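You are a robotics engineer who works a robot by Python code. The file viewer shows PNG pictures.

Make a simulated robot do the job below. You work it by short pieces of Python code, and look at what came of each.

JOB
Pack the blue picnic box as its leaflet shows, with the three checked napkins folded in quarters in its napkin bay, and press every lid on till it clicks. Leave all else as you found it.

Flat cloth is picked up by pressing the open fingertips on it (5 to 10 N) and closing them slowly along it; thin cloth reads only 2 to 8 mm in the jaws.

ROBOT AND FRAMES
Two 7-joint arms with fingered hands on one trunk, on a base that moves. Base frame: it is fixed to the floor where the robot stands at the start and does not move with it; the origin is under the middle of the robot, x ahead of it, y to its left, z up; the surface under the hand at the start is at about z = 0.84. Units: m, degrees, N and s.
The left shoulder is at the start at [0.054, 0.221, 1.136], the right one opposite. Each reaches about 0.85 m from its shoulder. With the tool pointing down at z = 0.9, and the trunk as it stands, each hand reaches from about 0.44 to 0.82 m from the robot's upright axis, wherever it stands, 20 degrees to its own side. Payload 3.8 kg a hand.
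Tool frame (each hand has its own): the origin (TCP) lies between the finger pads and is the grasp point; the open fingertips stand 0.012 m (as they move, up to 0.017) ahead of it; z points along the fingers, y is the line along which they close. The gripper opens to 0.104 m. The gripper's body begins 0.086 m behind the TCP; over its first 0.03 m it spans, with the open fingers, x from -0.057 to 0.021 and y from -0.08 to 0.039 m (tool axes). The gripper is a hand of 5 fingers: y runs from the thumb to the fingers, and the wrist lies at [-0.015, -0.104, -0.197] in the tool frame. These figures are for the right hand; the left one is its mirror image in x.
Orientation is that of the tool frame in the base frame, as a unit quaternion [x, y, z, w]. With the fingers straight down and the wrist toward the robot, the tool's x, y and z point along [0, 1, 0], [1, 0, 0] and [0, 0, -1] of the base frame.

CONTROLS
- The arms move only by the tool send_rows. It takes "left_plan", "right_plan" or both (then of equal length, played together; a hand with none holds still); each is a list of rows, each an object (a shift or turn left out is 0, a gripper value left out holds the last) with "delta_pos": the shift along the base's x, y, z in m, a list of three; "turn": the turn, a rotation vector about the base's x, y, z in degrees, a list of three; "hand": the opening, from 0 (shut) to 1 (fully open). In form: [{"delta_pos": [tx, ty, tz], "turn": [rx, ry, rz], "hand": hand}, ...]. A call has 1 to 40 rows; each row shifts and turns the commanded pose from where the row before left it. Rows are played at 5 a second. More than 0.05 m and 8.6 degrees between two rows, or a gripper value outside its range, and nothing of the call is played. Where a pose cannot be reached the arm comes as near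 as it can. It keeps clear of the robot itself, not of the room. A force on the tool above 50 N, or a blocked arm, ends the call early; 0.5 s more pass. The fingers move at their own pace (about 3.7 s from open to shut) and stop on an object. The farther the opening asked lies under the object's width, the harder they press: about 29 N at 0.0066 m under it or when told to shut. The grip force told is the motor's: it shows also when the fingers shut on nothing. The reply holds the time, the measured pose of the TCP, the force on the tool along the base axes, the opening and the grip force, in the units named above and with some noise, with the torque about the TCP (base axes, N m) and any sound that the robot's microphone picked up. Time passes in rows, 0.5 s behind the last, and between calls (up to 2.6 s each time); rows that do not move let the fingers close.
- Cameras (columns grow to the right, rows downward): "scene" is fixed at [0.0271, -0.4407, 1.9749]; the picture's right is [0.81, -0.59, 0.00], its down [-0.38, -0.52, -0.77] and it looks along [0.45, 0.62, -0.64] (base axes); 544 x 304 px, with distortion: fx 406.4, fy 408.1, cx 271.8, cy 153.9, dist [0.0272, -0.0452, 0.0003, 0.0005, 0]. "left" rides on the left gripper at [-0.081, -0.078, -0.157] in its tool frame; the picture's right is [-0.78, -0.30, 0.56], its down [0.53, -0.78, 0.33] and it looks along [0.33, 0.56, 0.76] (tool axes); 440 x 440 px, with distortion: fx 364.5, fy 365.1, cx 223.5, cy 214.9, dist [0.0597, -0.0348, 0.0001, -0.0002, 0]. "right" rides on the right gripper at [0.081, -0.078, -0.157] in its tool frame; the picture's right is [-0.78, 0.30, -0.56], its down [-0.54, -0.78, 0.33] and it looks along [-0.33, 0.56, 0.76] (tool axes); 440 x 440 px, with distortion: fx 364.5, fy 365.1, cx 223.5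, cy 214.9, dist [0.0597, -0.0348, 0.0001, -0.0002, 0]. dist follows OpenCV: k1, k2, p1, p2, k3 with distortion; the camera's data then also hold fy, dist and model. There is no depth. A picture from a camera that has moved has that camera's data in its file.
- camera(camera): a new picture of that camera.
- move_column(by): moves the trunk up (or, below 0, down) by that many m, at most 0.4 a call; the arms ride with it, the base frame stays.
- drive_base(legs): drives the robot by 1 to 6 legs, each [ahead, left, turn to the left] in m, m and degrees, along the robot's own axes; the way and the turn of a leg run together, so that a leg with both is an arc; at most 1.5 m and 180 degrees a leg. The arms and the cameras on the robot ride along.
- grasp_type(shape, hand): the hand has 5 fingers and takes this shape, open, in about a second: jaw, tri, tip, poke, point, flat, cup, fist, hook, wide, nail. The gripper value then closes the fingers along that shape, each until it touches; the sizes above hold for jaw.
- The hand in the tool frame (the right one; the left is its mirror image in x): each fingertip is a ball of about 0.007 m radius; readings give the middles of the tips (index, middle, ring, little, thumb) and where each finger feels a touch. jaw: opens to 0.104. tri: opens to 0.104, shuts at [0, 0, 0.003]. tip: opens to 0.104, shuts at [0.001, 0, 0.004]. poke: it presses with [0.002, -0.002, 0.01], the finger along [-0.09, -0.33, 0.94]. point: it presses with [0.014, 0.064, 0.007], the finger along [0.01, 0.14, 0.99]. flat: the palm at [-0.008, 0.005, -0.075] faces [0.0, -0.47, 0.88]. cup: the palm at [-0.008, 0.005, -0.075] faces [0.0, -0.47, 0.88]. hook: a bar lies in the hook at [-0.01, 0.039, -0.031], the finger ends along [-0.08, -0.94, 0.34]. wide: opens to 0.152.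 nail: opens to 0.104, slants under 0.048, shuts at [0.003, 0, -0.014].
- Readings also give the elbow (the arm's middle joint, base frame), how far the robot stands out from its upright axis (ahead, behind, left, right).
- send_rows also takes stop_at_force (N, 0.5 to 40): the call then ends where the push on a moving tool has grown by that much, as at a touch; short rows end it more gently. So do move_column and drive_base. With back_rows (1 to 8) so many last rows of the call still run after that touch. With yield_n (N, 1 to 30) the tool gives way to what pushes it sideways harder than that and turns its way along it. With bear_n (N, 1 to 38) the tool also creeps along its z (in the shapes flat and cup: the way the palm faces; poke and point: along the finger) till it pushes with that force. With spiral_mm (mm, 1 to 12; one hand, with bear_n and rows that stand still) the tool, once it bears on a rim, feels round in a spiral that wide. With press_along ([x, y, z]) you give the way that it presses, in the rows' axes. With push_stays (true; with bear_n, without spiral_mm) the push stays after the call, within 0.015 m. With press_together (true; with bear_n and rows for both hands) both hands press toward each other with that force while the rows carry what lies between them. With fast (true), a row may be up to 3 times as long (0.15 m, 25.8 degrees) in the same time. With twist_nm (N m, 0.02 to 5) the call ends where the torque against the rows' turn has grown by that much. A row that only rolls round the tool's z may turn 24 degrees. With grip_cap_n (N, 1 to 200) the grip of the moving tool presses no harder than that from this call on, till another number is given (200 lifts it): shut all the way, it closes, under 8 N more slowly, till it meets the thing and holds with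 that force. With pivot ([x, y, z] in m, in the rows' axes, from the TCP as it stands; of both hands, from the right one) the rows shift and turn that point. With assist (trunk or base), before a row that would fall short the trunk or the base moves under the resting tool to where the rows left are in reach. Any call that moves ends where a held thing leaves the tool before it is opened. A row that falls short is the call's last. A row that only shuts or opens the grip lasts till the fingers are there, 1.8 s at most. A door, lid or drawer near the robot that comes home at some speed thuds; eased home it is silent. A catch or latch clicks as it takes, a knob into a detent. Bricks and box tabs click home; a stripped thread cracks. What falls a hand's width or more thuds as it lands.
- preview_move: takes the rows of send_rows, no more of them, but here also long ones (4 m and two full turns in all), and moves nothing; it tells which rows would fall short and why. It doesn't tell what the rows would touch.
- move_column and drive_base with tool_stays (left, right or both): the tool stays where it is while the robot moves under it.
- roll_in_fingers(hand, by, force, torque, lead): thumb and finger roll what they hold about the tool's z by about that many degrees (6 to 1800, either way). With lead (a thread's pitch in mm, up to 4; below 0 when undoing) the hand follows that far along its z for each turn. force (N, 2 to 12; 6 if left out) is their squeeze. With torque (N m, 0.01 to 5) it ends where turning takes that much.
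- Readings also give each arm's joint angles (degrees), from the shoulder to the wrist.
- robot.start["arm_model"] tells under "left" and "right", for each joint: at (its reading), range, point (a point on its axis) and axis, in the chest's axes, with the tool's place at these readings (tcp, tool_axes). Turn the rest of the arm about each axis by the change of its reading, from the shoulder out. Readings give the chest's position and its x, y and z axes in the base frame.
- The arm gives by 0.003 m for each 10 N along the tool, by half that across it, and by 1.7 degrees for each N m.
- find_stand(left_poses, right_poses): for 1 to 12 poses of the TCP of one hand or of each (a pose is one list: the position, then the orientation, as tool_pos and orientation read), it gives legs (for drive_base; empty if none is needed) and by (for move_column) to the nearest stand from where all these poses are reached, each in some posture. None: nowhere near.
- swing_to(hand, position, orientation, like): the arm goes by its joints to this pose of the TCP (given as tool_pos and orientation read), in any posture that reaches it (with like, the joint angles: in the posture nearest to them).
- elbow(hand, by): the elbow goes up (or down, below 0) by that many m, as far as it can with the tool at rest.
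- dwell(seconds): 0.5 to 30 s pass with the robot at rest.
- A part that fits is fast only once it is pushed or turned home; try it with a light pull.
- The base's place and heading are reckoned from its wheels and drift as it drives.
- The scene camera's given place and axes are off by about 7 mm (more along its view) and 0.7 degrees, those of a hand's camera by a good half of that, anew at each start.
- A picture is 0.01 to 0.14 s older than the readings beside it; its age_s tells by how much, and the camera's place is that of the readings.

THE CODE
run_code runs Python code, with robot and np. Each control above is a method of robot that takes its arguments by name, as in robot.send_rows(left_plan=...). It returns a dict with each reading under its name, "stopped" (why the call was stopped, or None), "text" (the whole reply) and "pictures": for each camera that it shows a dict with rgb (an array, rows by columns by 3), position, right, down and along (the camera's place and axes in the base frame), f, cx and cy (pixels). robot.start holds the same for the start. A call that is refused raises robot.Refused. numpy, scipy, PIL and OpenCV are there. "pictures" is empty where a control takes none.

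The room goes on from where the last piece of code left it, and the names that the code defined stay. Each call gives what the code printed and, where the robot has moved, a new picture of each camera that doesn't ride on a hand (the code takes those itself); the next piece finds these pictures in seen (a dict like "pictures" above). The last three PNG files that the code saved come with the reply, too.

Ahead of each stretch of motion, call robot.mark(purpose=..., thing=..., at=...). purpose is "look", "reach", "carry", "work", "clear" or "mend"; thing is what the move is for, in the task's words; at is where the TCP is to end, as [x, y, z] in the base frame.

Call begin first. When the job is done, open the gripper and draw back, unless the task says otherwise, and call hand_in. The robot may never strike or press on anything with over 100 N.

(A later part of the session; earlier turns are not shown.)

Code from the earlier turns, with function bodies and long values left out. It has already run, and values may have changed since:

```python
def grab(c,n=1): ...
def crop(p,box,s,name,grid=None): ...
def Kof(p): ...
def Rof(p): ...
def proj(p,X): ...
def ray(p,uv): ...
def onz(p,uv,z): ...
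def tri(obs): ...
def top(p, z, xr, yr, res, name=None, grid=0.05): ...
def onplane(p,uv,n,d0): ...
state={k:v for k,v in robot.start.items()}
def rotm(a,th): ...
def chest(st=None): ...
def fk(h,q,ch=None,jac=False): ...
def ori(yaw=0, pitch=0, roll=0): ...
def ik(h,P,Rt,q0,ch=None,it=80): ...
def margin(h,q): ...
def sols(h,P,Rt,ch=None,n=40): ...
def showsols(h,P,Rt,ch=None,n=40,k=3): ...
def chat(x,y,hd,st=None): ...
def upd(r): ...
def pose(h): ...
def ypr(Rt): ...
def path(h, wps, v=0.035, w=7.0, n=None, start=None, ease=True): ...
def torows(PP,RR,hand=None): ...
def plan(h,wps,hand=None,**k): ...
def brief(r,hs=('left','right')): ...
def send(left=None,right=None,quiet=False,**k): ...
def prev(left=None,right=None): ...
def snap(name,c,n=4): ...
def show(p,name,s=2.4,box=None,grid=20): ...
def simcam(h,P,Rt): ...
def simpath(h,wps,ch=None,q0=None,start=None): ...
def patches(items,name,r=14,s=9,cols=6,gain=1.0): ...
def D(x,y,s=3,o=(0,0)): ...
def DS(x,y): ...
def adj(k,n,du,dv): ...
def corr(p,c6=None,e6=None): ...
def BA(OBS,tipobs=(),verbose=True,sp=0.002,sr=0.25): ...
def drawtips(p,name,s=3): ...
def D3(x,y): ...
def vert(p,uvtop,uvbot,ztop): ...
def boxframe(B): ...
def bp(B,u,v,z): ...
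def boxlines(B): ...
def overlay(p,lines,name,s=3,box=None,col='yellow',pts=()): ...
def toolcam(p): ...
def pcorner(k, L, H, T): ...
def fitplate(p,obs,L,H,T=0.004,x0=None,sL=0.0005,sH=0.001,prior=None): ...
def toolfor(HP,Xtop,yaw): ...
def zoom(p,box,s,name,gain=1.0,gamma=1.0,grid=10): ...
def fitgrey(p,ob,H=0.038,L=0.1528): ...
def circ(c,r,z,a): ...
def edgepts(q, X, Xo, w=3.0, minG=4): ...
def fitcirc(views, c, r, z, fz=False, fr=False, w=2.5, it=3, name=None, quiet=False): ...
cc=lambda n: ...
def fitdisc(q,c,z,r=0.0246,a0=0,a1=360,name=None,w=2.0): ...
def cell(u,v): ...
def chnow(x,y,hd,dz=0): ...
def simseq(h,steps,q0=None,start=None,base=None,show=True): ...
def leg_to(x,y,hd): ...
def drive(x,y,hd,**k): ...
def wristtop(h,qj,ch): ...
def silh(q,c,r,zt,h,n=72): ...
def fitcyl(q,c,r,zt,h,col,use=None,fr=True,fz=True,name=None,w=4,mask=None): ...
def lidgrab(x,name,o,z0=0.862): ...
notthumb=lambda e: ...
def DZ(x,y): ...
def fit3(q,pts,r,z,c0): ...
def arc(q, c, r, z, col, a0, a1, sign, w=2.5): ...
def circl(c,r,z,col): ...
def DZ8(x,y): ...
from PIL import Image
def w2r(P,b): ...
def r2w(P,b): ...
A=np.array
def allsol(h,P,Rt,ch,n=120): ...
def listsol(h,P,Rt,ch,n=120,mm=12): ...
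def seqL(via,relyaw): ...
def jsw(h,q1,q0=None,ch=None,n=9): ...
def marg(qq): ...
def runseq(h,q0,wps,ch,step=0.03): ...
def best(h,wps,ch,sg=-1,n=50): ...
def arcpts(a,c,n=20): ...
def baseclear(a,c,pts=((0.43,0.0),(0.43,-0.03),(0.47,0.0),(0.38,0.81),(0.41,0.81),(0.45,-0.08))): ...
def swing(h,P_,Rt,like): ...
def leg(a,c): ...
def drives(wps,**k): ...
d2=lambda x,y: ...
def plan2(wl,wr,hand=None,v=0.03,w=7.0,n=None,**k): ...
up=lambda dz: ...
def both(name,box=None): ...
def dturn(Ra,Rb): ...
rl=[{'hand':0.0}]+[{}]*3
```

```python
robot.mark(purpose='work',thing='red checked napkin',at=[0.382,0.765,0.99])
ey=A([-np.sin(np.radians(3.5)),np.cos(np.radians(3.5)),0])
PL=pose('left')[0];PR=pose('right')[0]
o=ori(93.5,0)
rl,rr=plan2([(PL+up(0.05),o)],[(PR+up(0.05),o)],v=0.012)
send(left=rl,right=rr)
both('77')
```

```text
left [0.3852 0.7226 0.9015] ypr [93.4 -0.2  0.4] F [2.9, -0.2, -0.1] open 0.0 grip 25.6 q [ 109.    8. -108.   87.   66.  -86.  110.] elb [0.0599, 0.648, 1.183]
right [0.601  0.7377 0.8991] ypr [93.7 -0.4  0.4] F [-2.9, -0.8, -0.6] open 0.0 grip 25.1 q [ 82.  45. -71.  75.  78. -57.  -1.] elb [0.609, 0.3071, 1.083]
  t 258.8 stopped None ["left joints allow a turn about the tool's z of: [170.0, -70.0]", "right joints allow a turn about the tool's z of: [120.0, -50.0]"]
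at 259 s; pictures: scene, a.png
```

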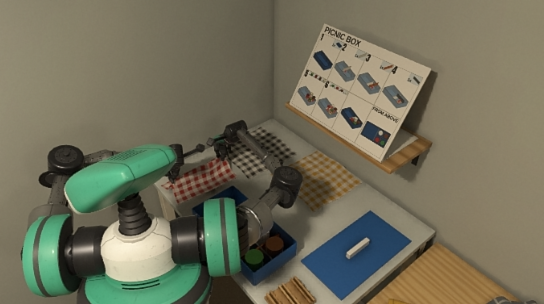

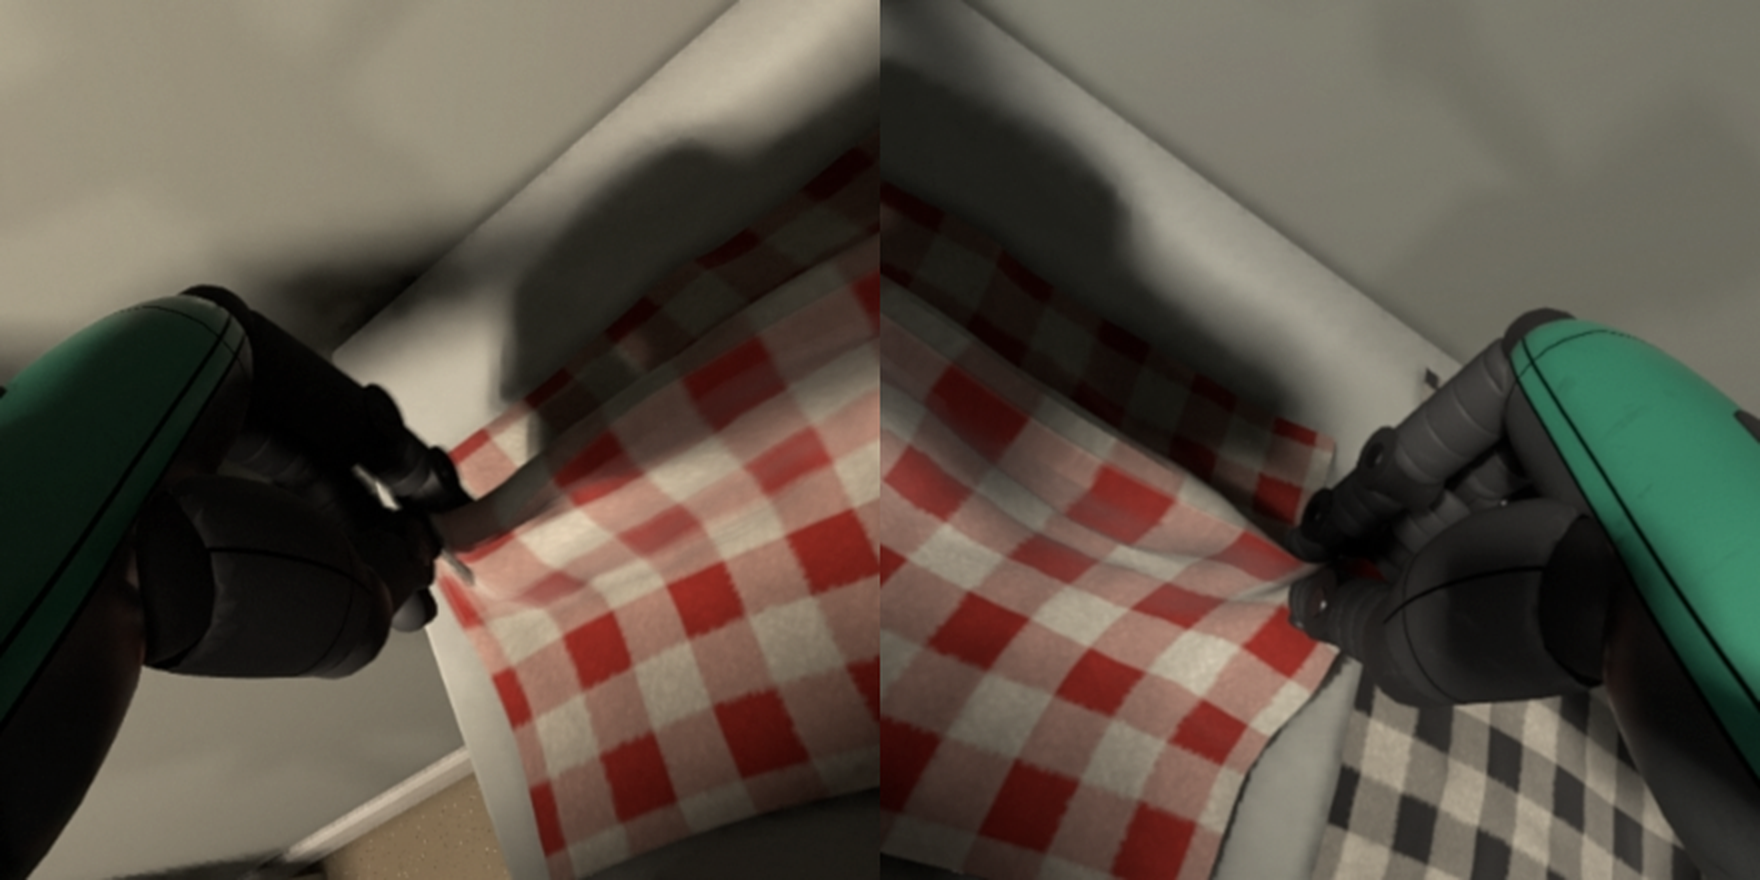

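```python
print(state['left_fingertips'],state['right_fingertips'])
PL=pose('left')[0];PR=pose('right')[0]
ex=A([np.cos(np.radians(3.5)),np.sin(np.radians(3.5)),0])
o=ori(93.5,0)
rl,rr=plan2([(PL+up(0.03)+0.002*ex+0.005*ey,o),(PL+up(0.095)+0.002*ex+0.06*ey,o)],[(PR+up(0.03)-0.002*ex+0.005*ey,o),(PR+up(0.095)-0.002*ex+0.06*ey,o)],v=0.018)
prev(left=rl,right=rr)
send(left=rl+[{}],right=rr+[{}])
both('78')
s=snap('S22','scene',8)
zoom(s,(140,100,300,240),7,'b.png',gain=1.3,grid=20)
```

```text
[[-0.0071, 0.0083, 0.0054], [0.0102, -0.0077, -0.0047], [0.025, -0.0054, -0.0655], [0.0366, -0.0065, -0.0705], [0.0035, 0.0091, -0.0043]] [[0.0068, 0.0028, 0.004], [-0.0121, 0.001, 0.0039], [-0.0264, -0.0004, 0.0013], [-0.0426, 0.0016, -0.0123], [-0.001, -0.0064, 0.0033]]
every row is in reach
left [0.3825 0.7825 0.9963] ypr [93.3  0.1 -0.1] F [0.3, 0.0, -0.1] open 0.0 grip 25.0 q [ 116.   11. -104.   78.   72.  -86.   96.] elb [0.047, 0.6449, 1.2199]
right [0.5961 0.7968 0.9937] ypr [93.6 -0.1  0.1] F [-0.6, -0.7, -0.5] open 0.0 grip 25.4 q [ 94.  31. -70.  56.  81. -66.  -7.] elb [0.5741, 0.3731, 1.1291]
  t 261.7 stopped None ["left joints allow a turn about the tool's z of: [140.0, -60.0]", "right joints allow a turn about the tool's z of: [100.0, -30.0]"]
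at 262 s; pictures: scene, a.png, b.png
```

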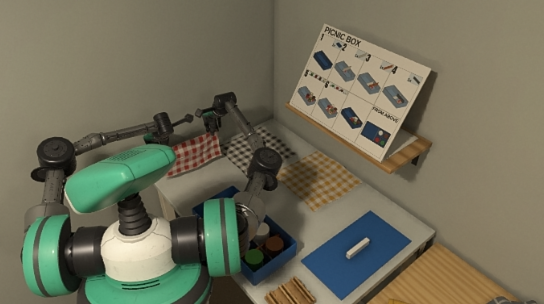

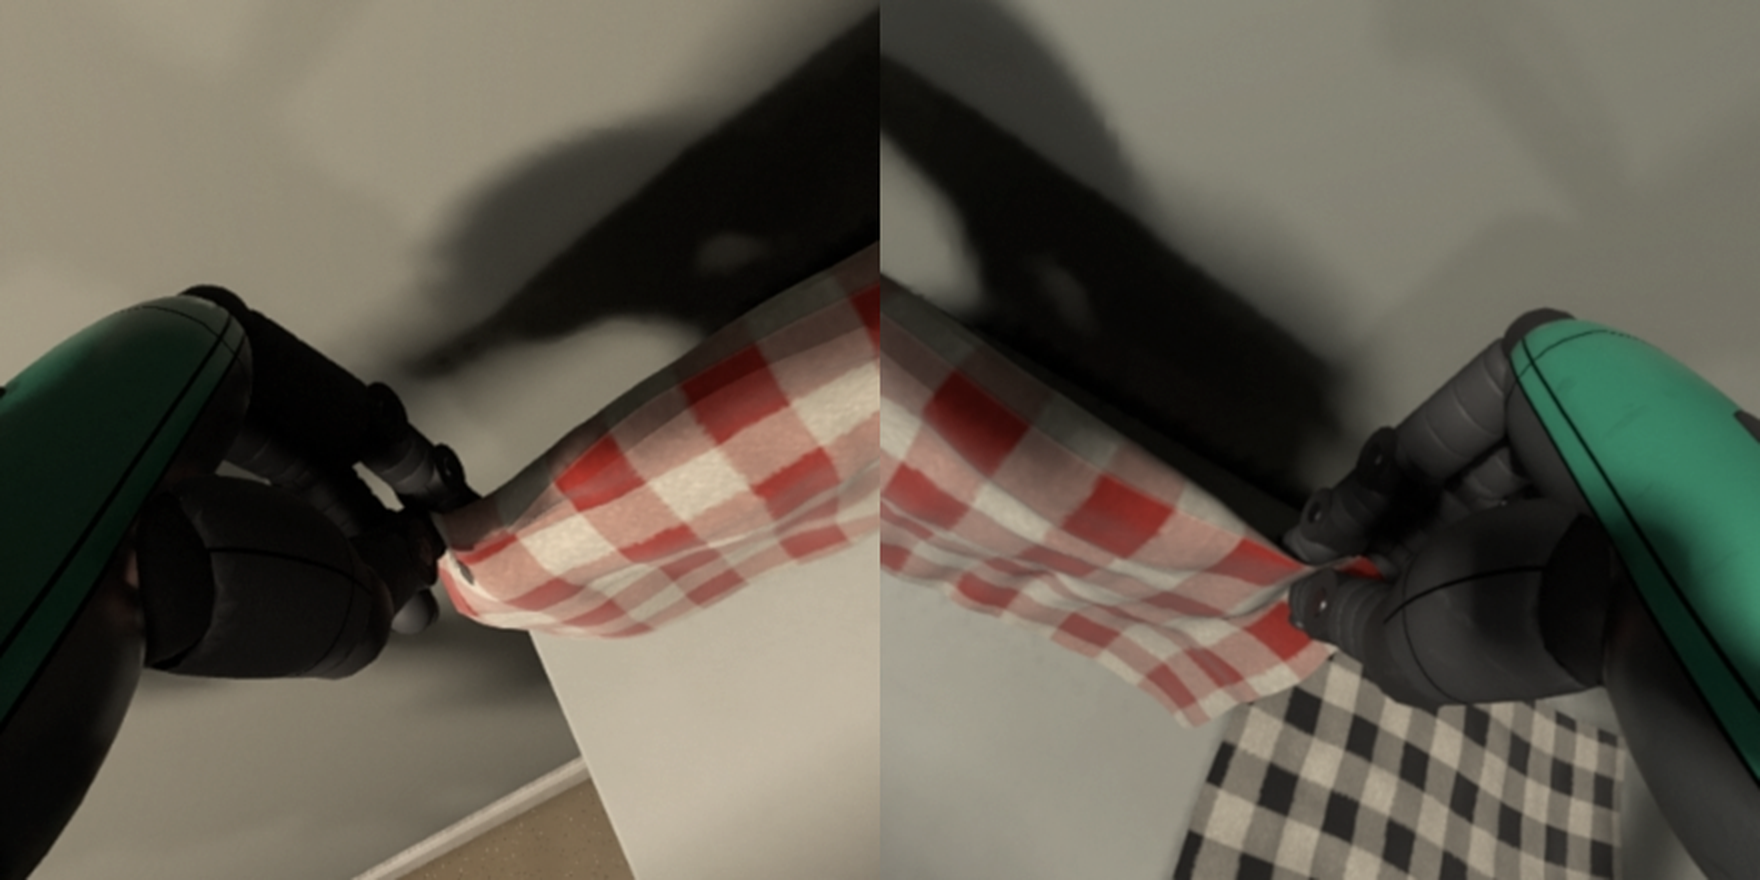

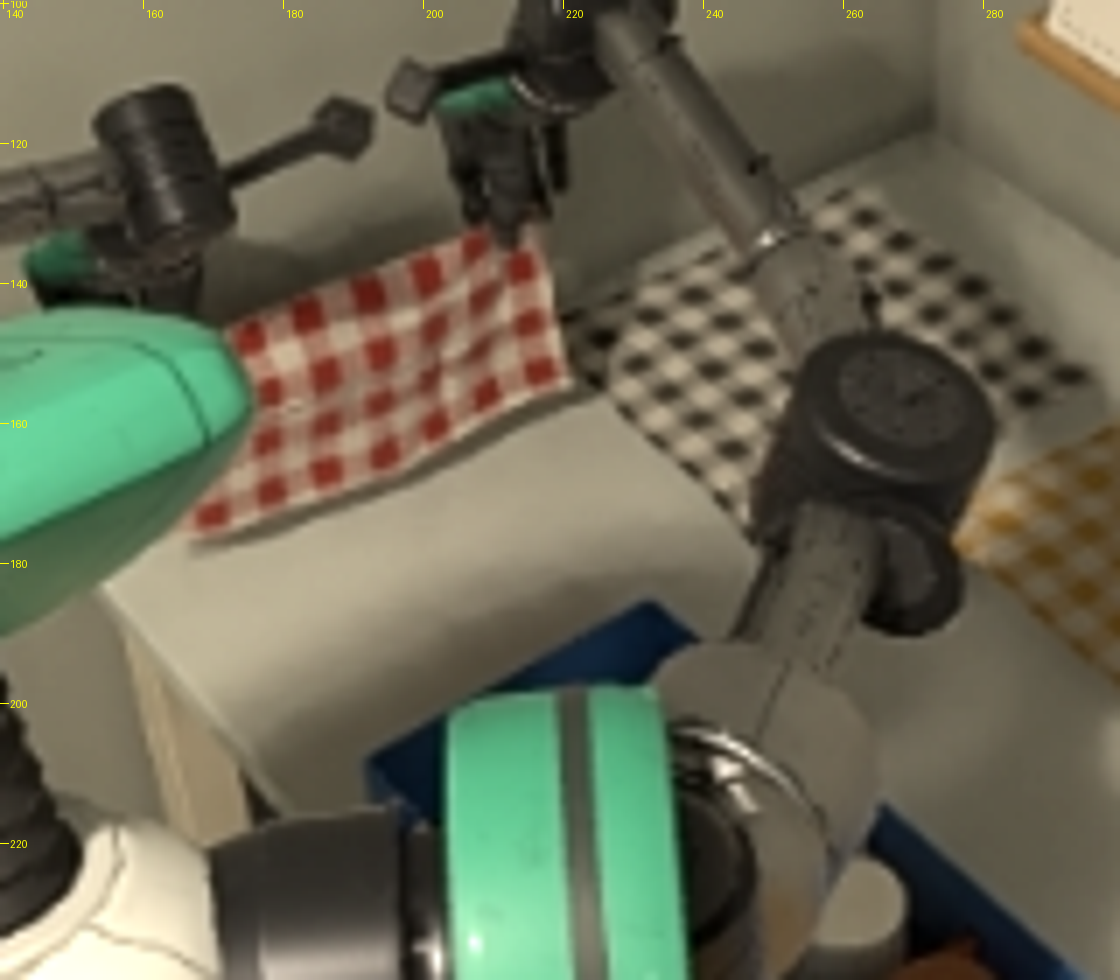

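```python
PL=pose('left')[0];PR=pose('right')[0]
def layw(P0,d,prof,yaw): return [(A([P0[0],P0[1],z])+d*s_,ori(yaw,pt)) for s_,z,pt in prof]
prof=[(0.008,0.962,0),(0.05,0.932,4),(0.10,0.897,8),(0.135,0.875,11),(0.152,0.868,12)]
rl,rr=plan2(layw(PL,-ey,prof,93.5),layw(PR,-ey,prof,93.5),v=0.016)
prev(left=rl,right=rr)
robot.mark(purpose='work',thing='red checked napkin',at=[0.392,0.631,0.868])
send(left=rl,right=rr)
both('79')
s=snap('S23','scene',8)
zoom(s,(140,100,300,240),7,'b.png',gain=1.3,grid=20)
```

```text
every row is in reach
left [0.392  0.6307 0.8674] ypr [93.6 11.7 -0.3] F [0.7, 0.2, -0.2] open 0.0 grip 25.1 q [ 104.   -2. -110.   96.   55. -100.  130.] elb [0.1089, 0.6251, 1.154]
right [0.6058 0.6455 0.868 ] ypr [93.2 12.2 -0.1] F [-1.6, -0.6, -0.2] open 0.0 grip 25.1 q [ 67.  70. -69. 103.  74. -34.   5.] elb [0.6342, 0.1759, 1.082]
  t 265.7 stopped None ["left joints allow a turn about the tool's z of: [100.0, -60.0]", "right joints allow a turn about the tool's z of: [170.0, -160.0]"]
at 266 s; pictures: scene, a.png, b.png
```

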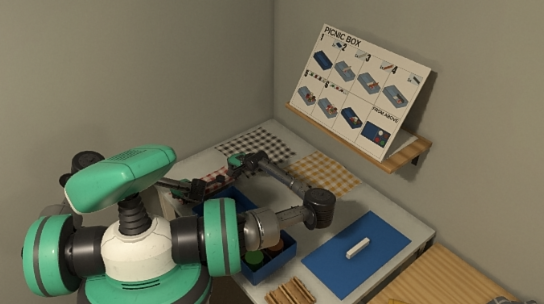

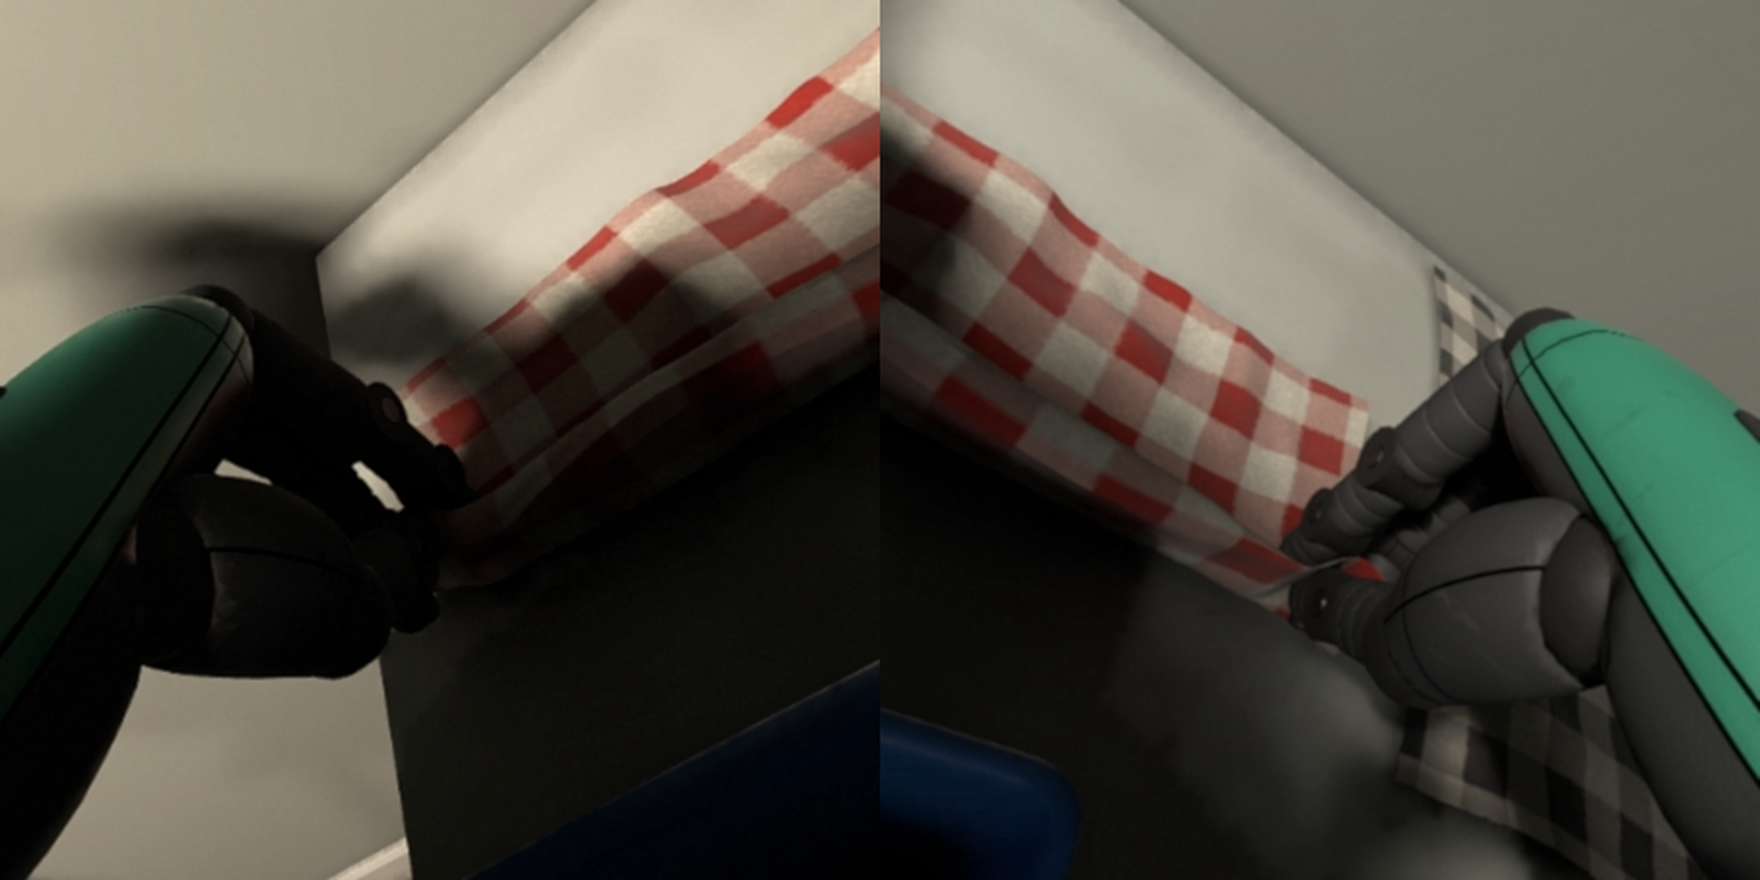

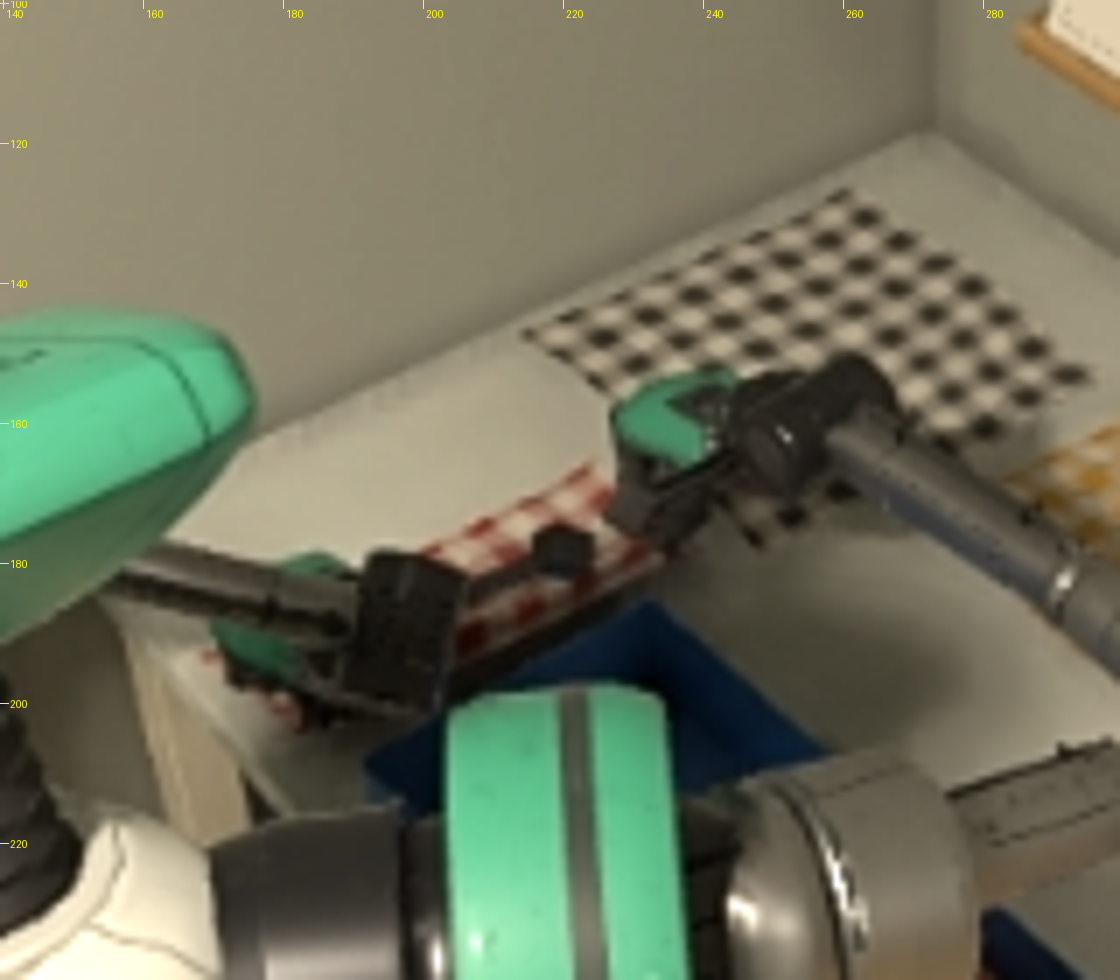

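```python
PL=pose('left')[0];PR=pose('right')[0]
robot.mark(purpose='clear',thing='red checked napkin',at=[0.392,0.65,0.96])
send(left=[{'hand':0.3},{}],right=[{'hand':0.3},{}])
both('80')
rl,rr=plan2([(PL+up(0.035),ori(93.5,10)),(PL+up(0.085)+0.015*ey,ori(88,3))],[(PR+up(0.035),ori(93.5,10)),(PR+up(0.085)+0.015*ey+0.01*ex,ori(93.5,3))],v=0.018)
send(left=rl,right=rr)
import shutil; shutil.copy('a.png','c.png')
both('81')
s=snap('S24','scene',8)
zoom(s,(140,100,300,240),7,'b.png',gain=1.3,grid=20)
```

```text
left [0.3915 0.6307 0.8673] ypr [93.7 11.7 -0.1] F [-0.1, 0.1, -0.2] open 0.0321 grip 0.0 q [ 104.   -2. -110.   96.   55. -100.  130.] elb [0.1089, 0.6251, 1.1551]
right [0.6058 0.6452 0.8678] ypr [93.2 12.2 -0.1] F [-0.5, -0.6, 0.0] open 0.0321 grip 0.0 q [ 67.  70. -69. 103.  74. -34.   5.] elb [0.6342, 0.1759, 1.082]
  t 266.9 stopped None ['left_mean force: [0.14, 0.12, -0.07]', 'right_mean force: [-0.97, -0.4, -0.1]', "left joints allow a turn about the tool's z of: [100.0, -60.0]", "right joints allow a turn about the tool's z of: [170.0, -160.0]"]
left [0.3912 0.6459 0.9522] ypr [88.1  3.1 -0.1] F [0.0, 0.0, -0.2] open 0.0326 grip 0.0 q [108.   7. -98.  98.  62. -99. 113.] elb [0.066, 0.646, 1.184]
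right [0.6147 0.6605 0.9536] ypr [93.6  2.9 -0.2] F [-0.2, -0.7, -0.4] open 0.032 grip 0.1 q [ 82.  63. -68.  96.  82. -58.   2.] elb [0.6361, 0.2211, 1.1041]
  t 268.9 stopped None ["left joints allow a turn about the tool's z of: [230.0, -90.0]", "right joints allow a turn about the tool's z of: [180.0, -100.0]"]
at 269 s; pictures: scene, c.png, a.png, b.png
```

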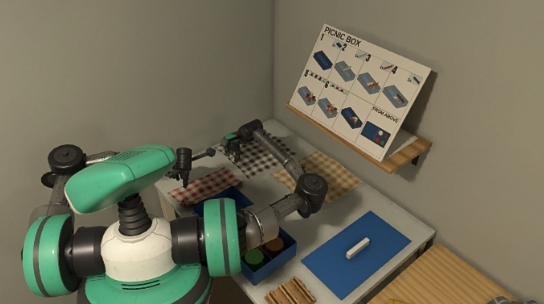

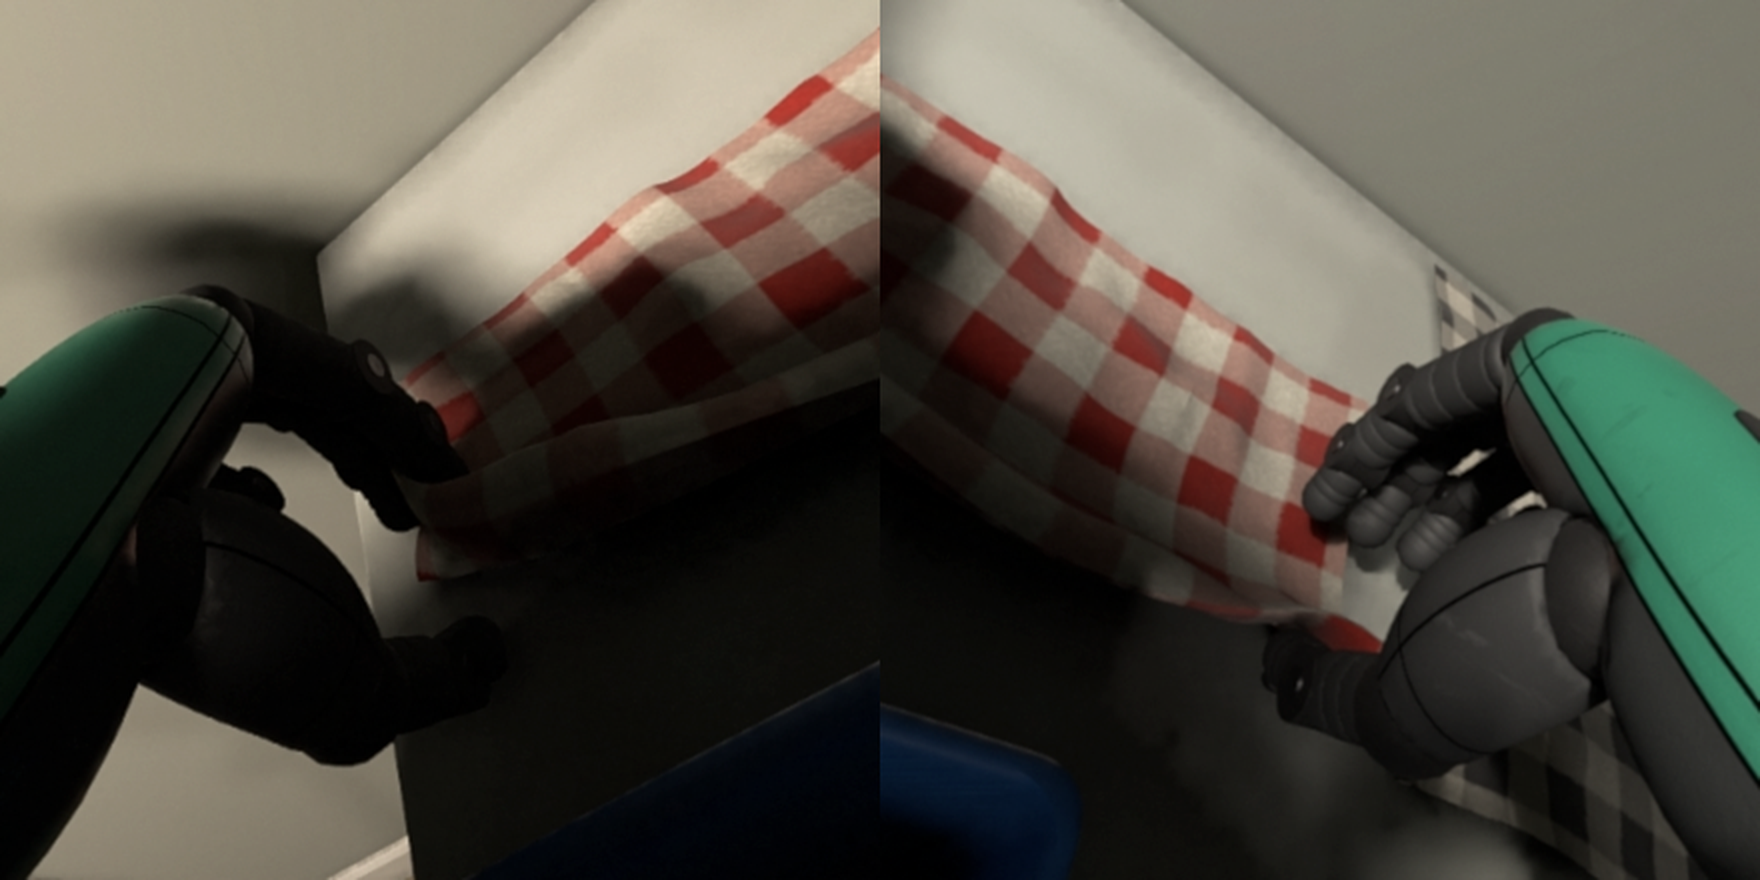

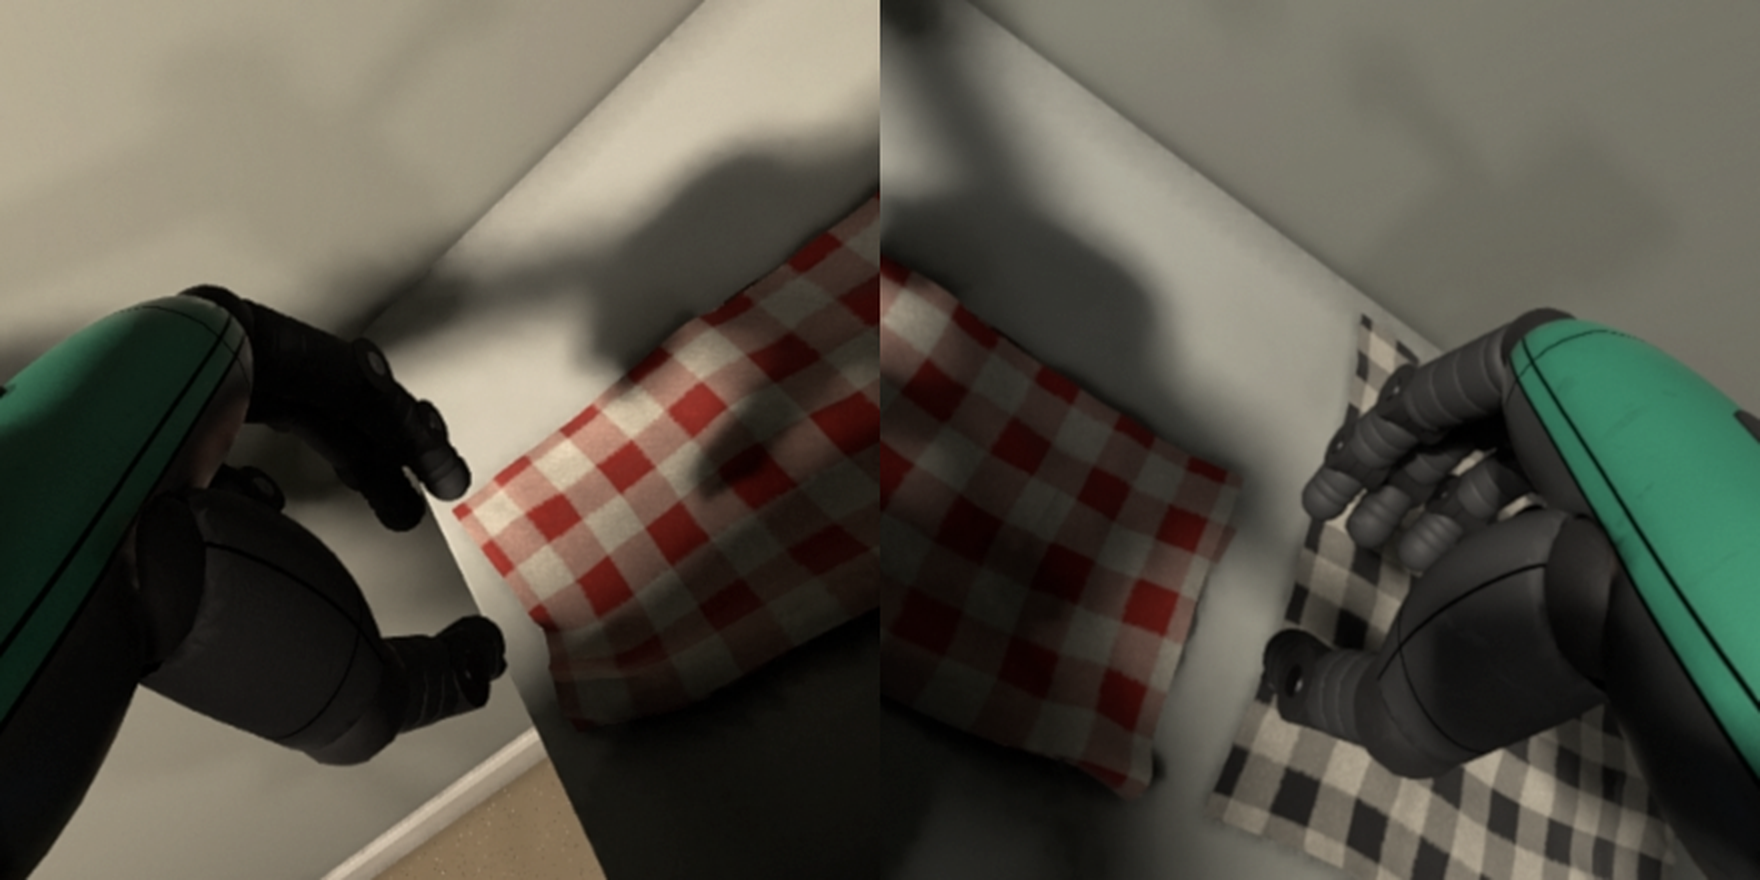

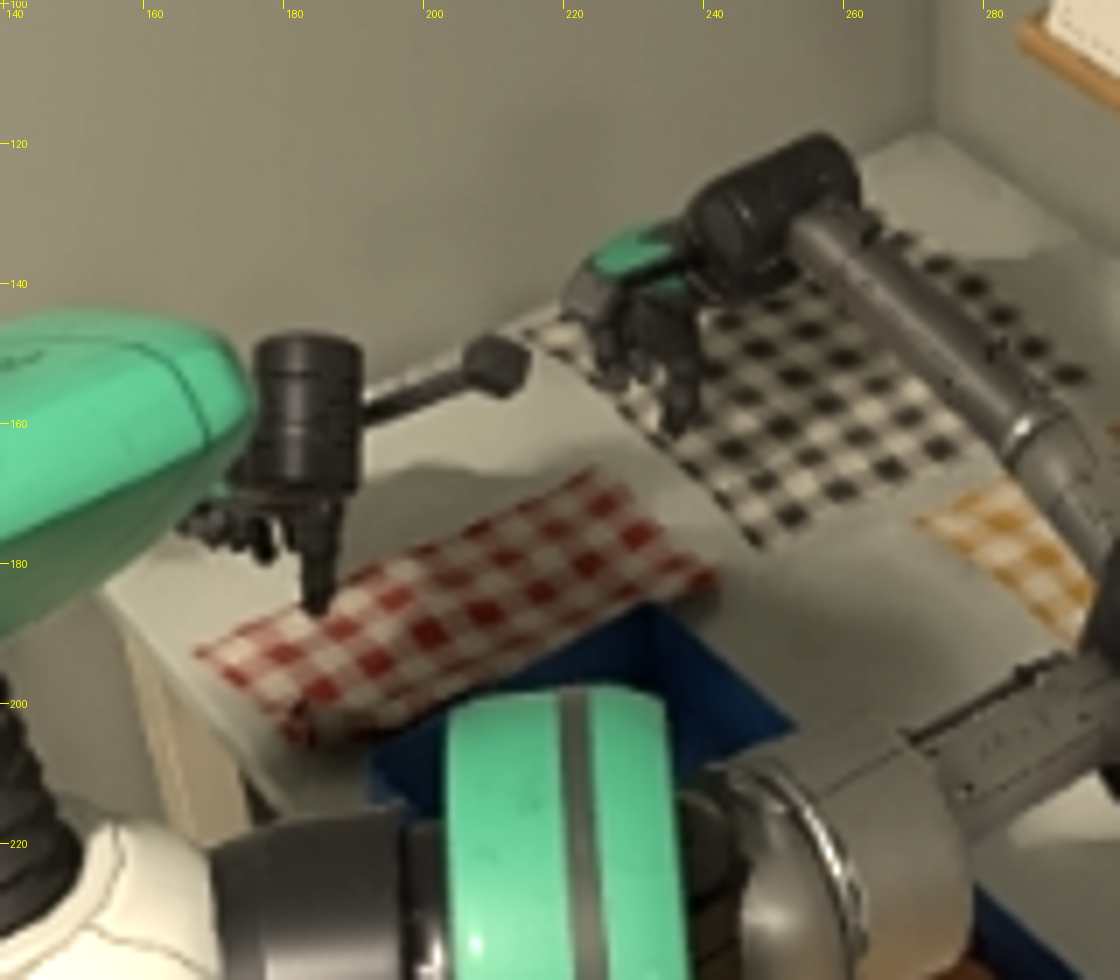

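```python
def gam(p,g=0.55):
    q=dict(p); q['rgb']=(255*(np.clip(np.asarray(p['rgb'],float),0,255)/255)**g); return q
def topg(name,z,xr,yr,res,out,grid=0.02,g=0.55):
    q=cc(name); dt=np.asarray(q['rgb']).dtype; q=gam(q,g); q['rgb']=q['rgb'].astype(dt); return top(q,z,xr,yr,res,out,grid=grid)
topg('L81',0.851,(0.33,0.68),(0.54,0.80),0.0004,'a.png')
topg('R81',0.851,(0.33,0.68),(0.54,0.80),0.0004,'b.png')
im=Image.new('RGB',(1300,875)); im.paste(Image.open('a.png'),(0,0)); im.paste(Image.open('b.png'),(650,0)); im.save('c.png')
import os; os.remove('a.png'); os.remove('b.png')
```

```text
at 269 s; pictures: c.png
```

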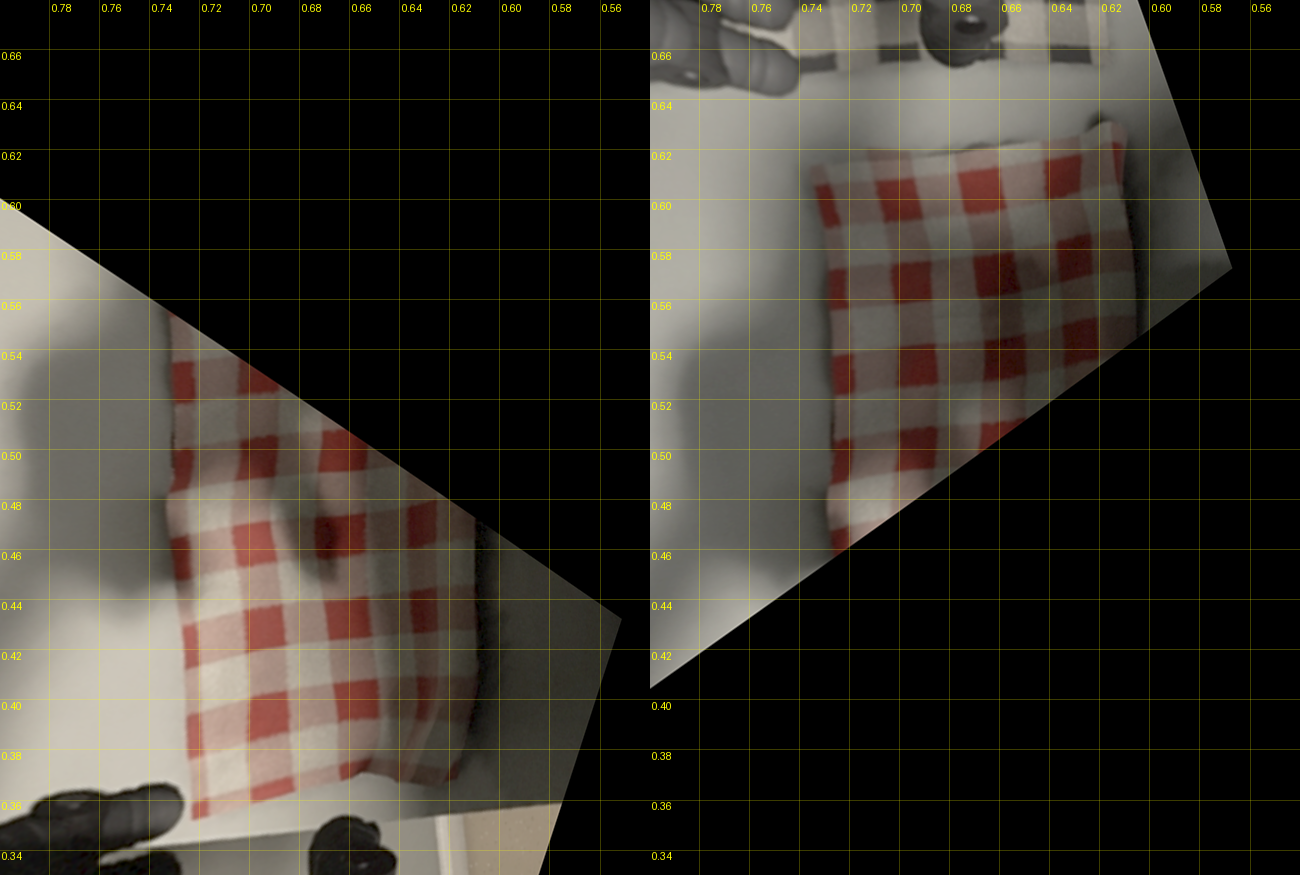

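```python
robot.mark(purpose='reach',thing='red checked napkin',at=[0.4925,0.662,0.86])
r=robot.grasp_type(shape='jaw',hand='left'); upd(r)
P2=A([0.4925,0.662,0.858])
wl=[(A([0.45,0.665,0.945]),ori(40)),(P2+up(0.045),ori(8)),(P2+up(0.018),ori(4,0.3))]
wr=[(A([0.715,0.69,0.97]),ori(90))]
rl,rr=plan2(wl,wr,hand=0.56)
prev(left=rl,right=rr)
send(left=rl+[{}],right=rr+[{}])
both('82')
topg('L82',0.851,(0.40,0.62),(0.56,0.78),0.0003,'b.png')
print(state['left_ft_torque'],state['left_fingertips'])
```

```text
every row is in reach
left [0.4921 0.662  0.8756] ypr [ 3.9  0.1 -0.2] F [-0.1, -0.1, 0.4] open 0.057 grip 0.1 q [ 94.   9. -94.  74.  82. -47.   8.] elb [0.0599, 0.6501, 1.1109]
right [0.7151 0.6906 0.9705] ypr [90.2  0.5 -0. ] F [-0.2, -0.4, -0.5] open 0.057 grip 0.1 q [ 87.  52. -65.  66.  86. -65. -16.] elb [0.6249, 0.2781, 1.1099]
  t 273.6 stopped None ["left joints allow a turn about the tool's z of: [50.0, -100.0]", "right joints allow a turn about the tool's z of: [120.0, -40.0]"]
[0.03, 0.01, 0.02] [[-0.006, 0.0357, 0.0041], [0.0109, 0.0362, 0.0035], [0.0263, 0.0362, -0.0002], [0.0421, 0.0386, -0.0118], [-0.0006, -0.0375, 0.0033]]
at 274 s; pictures: scene, a.png, b.png
```

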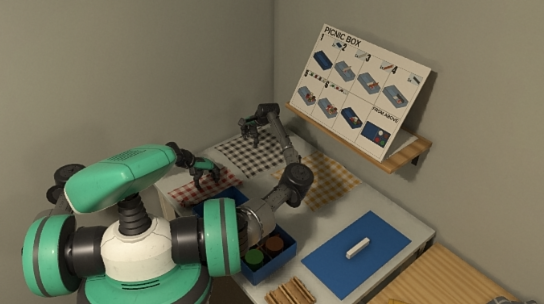

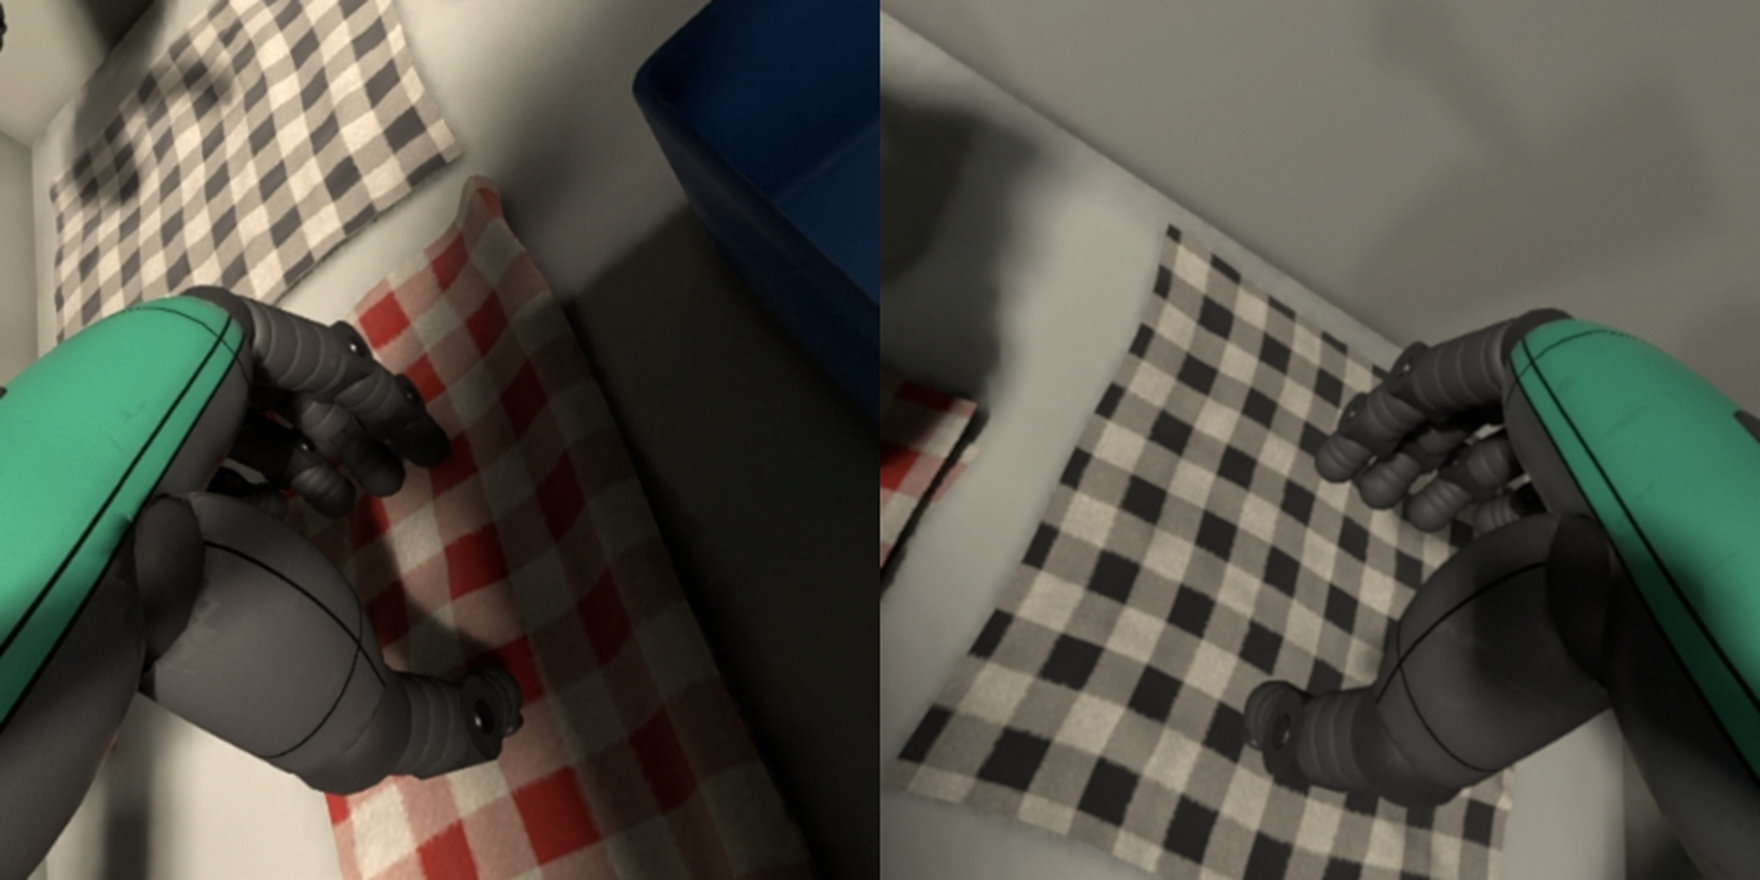

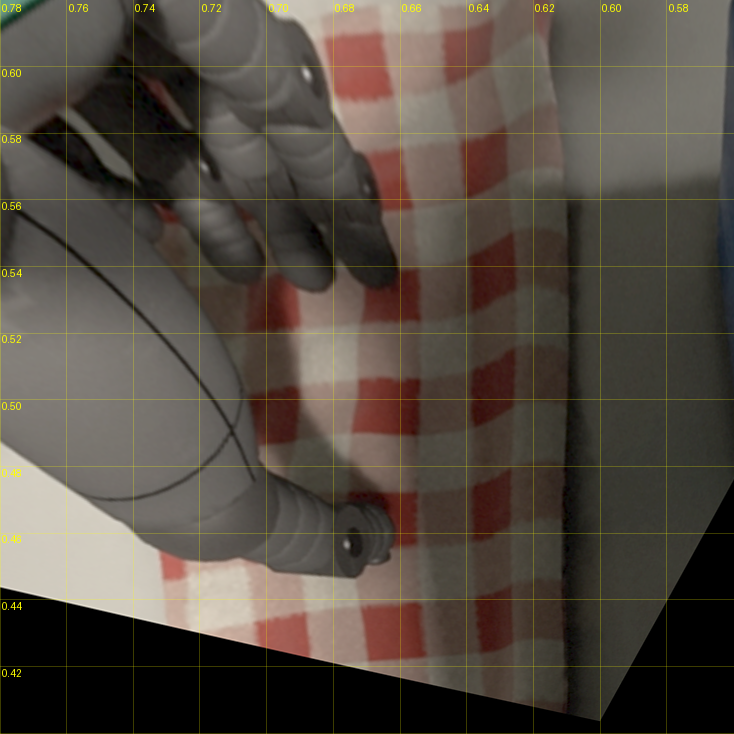

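```python
robot.mark(purpose='work',thing='red checked napkin',at=[0.4905,0.662,0.856])
send(left=[{'delta_pos':[-0.0016,0,-0.007]},{'delta_pos':[0,0,-0.006]}]+[{}]*5,bear_n=9)
print(state['left_ft_torque'])
both('83'); shutil.copy('a.png','b.png')
send(left=[{'hand':0.0},{}],bear_n=9,grip_cap_n=25)
print(state['left_ft_torque'],state['left_fingertips'])
both('84')
```

```text
left [0.4918 0.6617 0.8565] ypr [ 3.9  0.6 -0.1] F [-0.5, 0.0, 10.1] open 0.0592 grip 0.1 q [ 91.   9. -95.  74.  80. -45.   8.] elb [0.0602, 0.649, 1.1001]
  t 275.3 stopped None ['left_mean force: [-0.54, -0.04, 8.9]', 'right_mean force: [0.12, -0.54, -0.41]', "left joints allow a turn about the tool's z of: [50.0, -100.0]"]
[0.01, 0.11, 0.02]
left [0.4911 0.6622 0.8573] ypr [ 3.9  0.6 -0.1] F [-1.8, 0.3, 9.8] open 0.0 grip 24.9 q [ 91.   9. -95.  74.  80. -45.   8.] elb [0.059, 0.6489, 1.0999]
  t 278.6 stopped None ['left_mean force: [-1.57, 0.09, 9.48]', 'right_mean force: [0.16, -0.35, -0.39]', "left joints allow a turn about the tool's z of: [50.0, -100.0]"]
[0.03, 0.03, 0.02] [[-0.0067, 0.0031, 0.0046], [0.0097, 0.003, 0.0055], [0.0273, 0.0002, 0.0009], [0.0436, 0.0016, -0.0116], [0.0001, -0.0109, 0.0029]]
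at 279 s; pictures: scene, b.png, a.png
```

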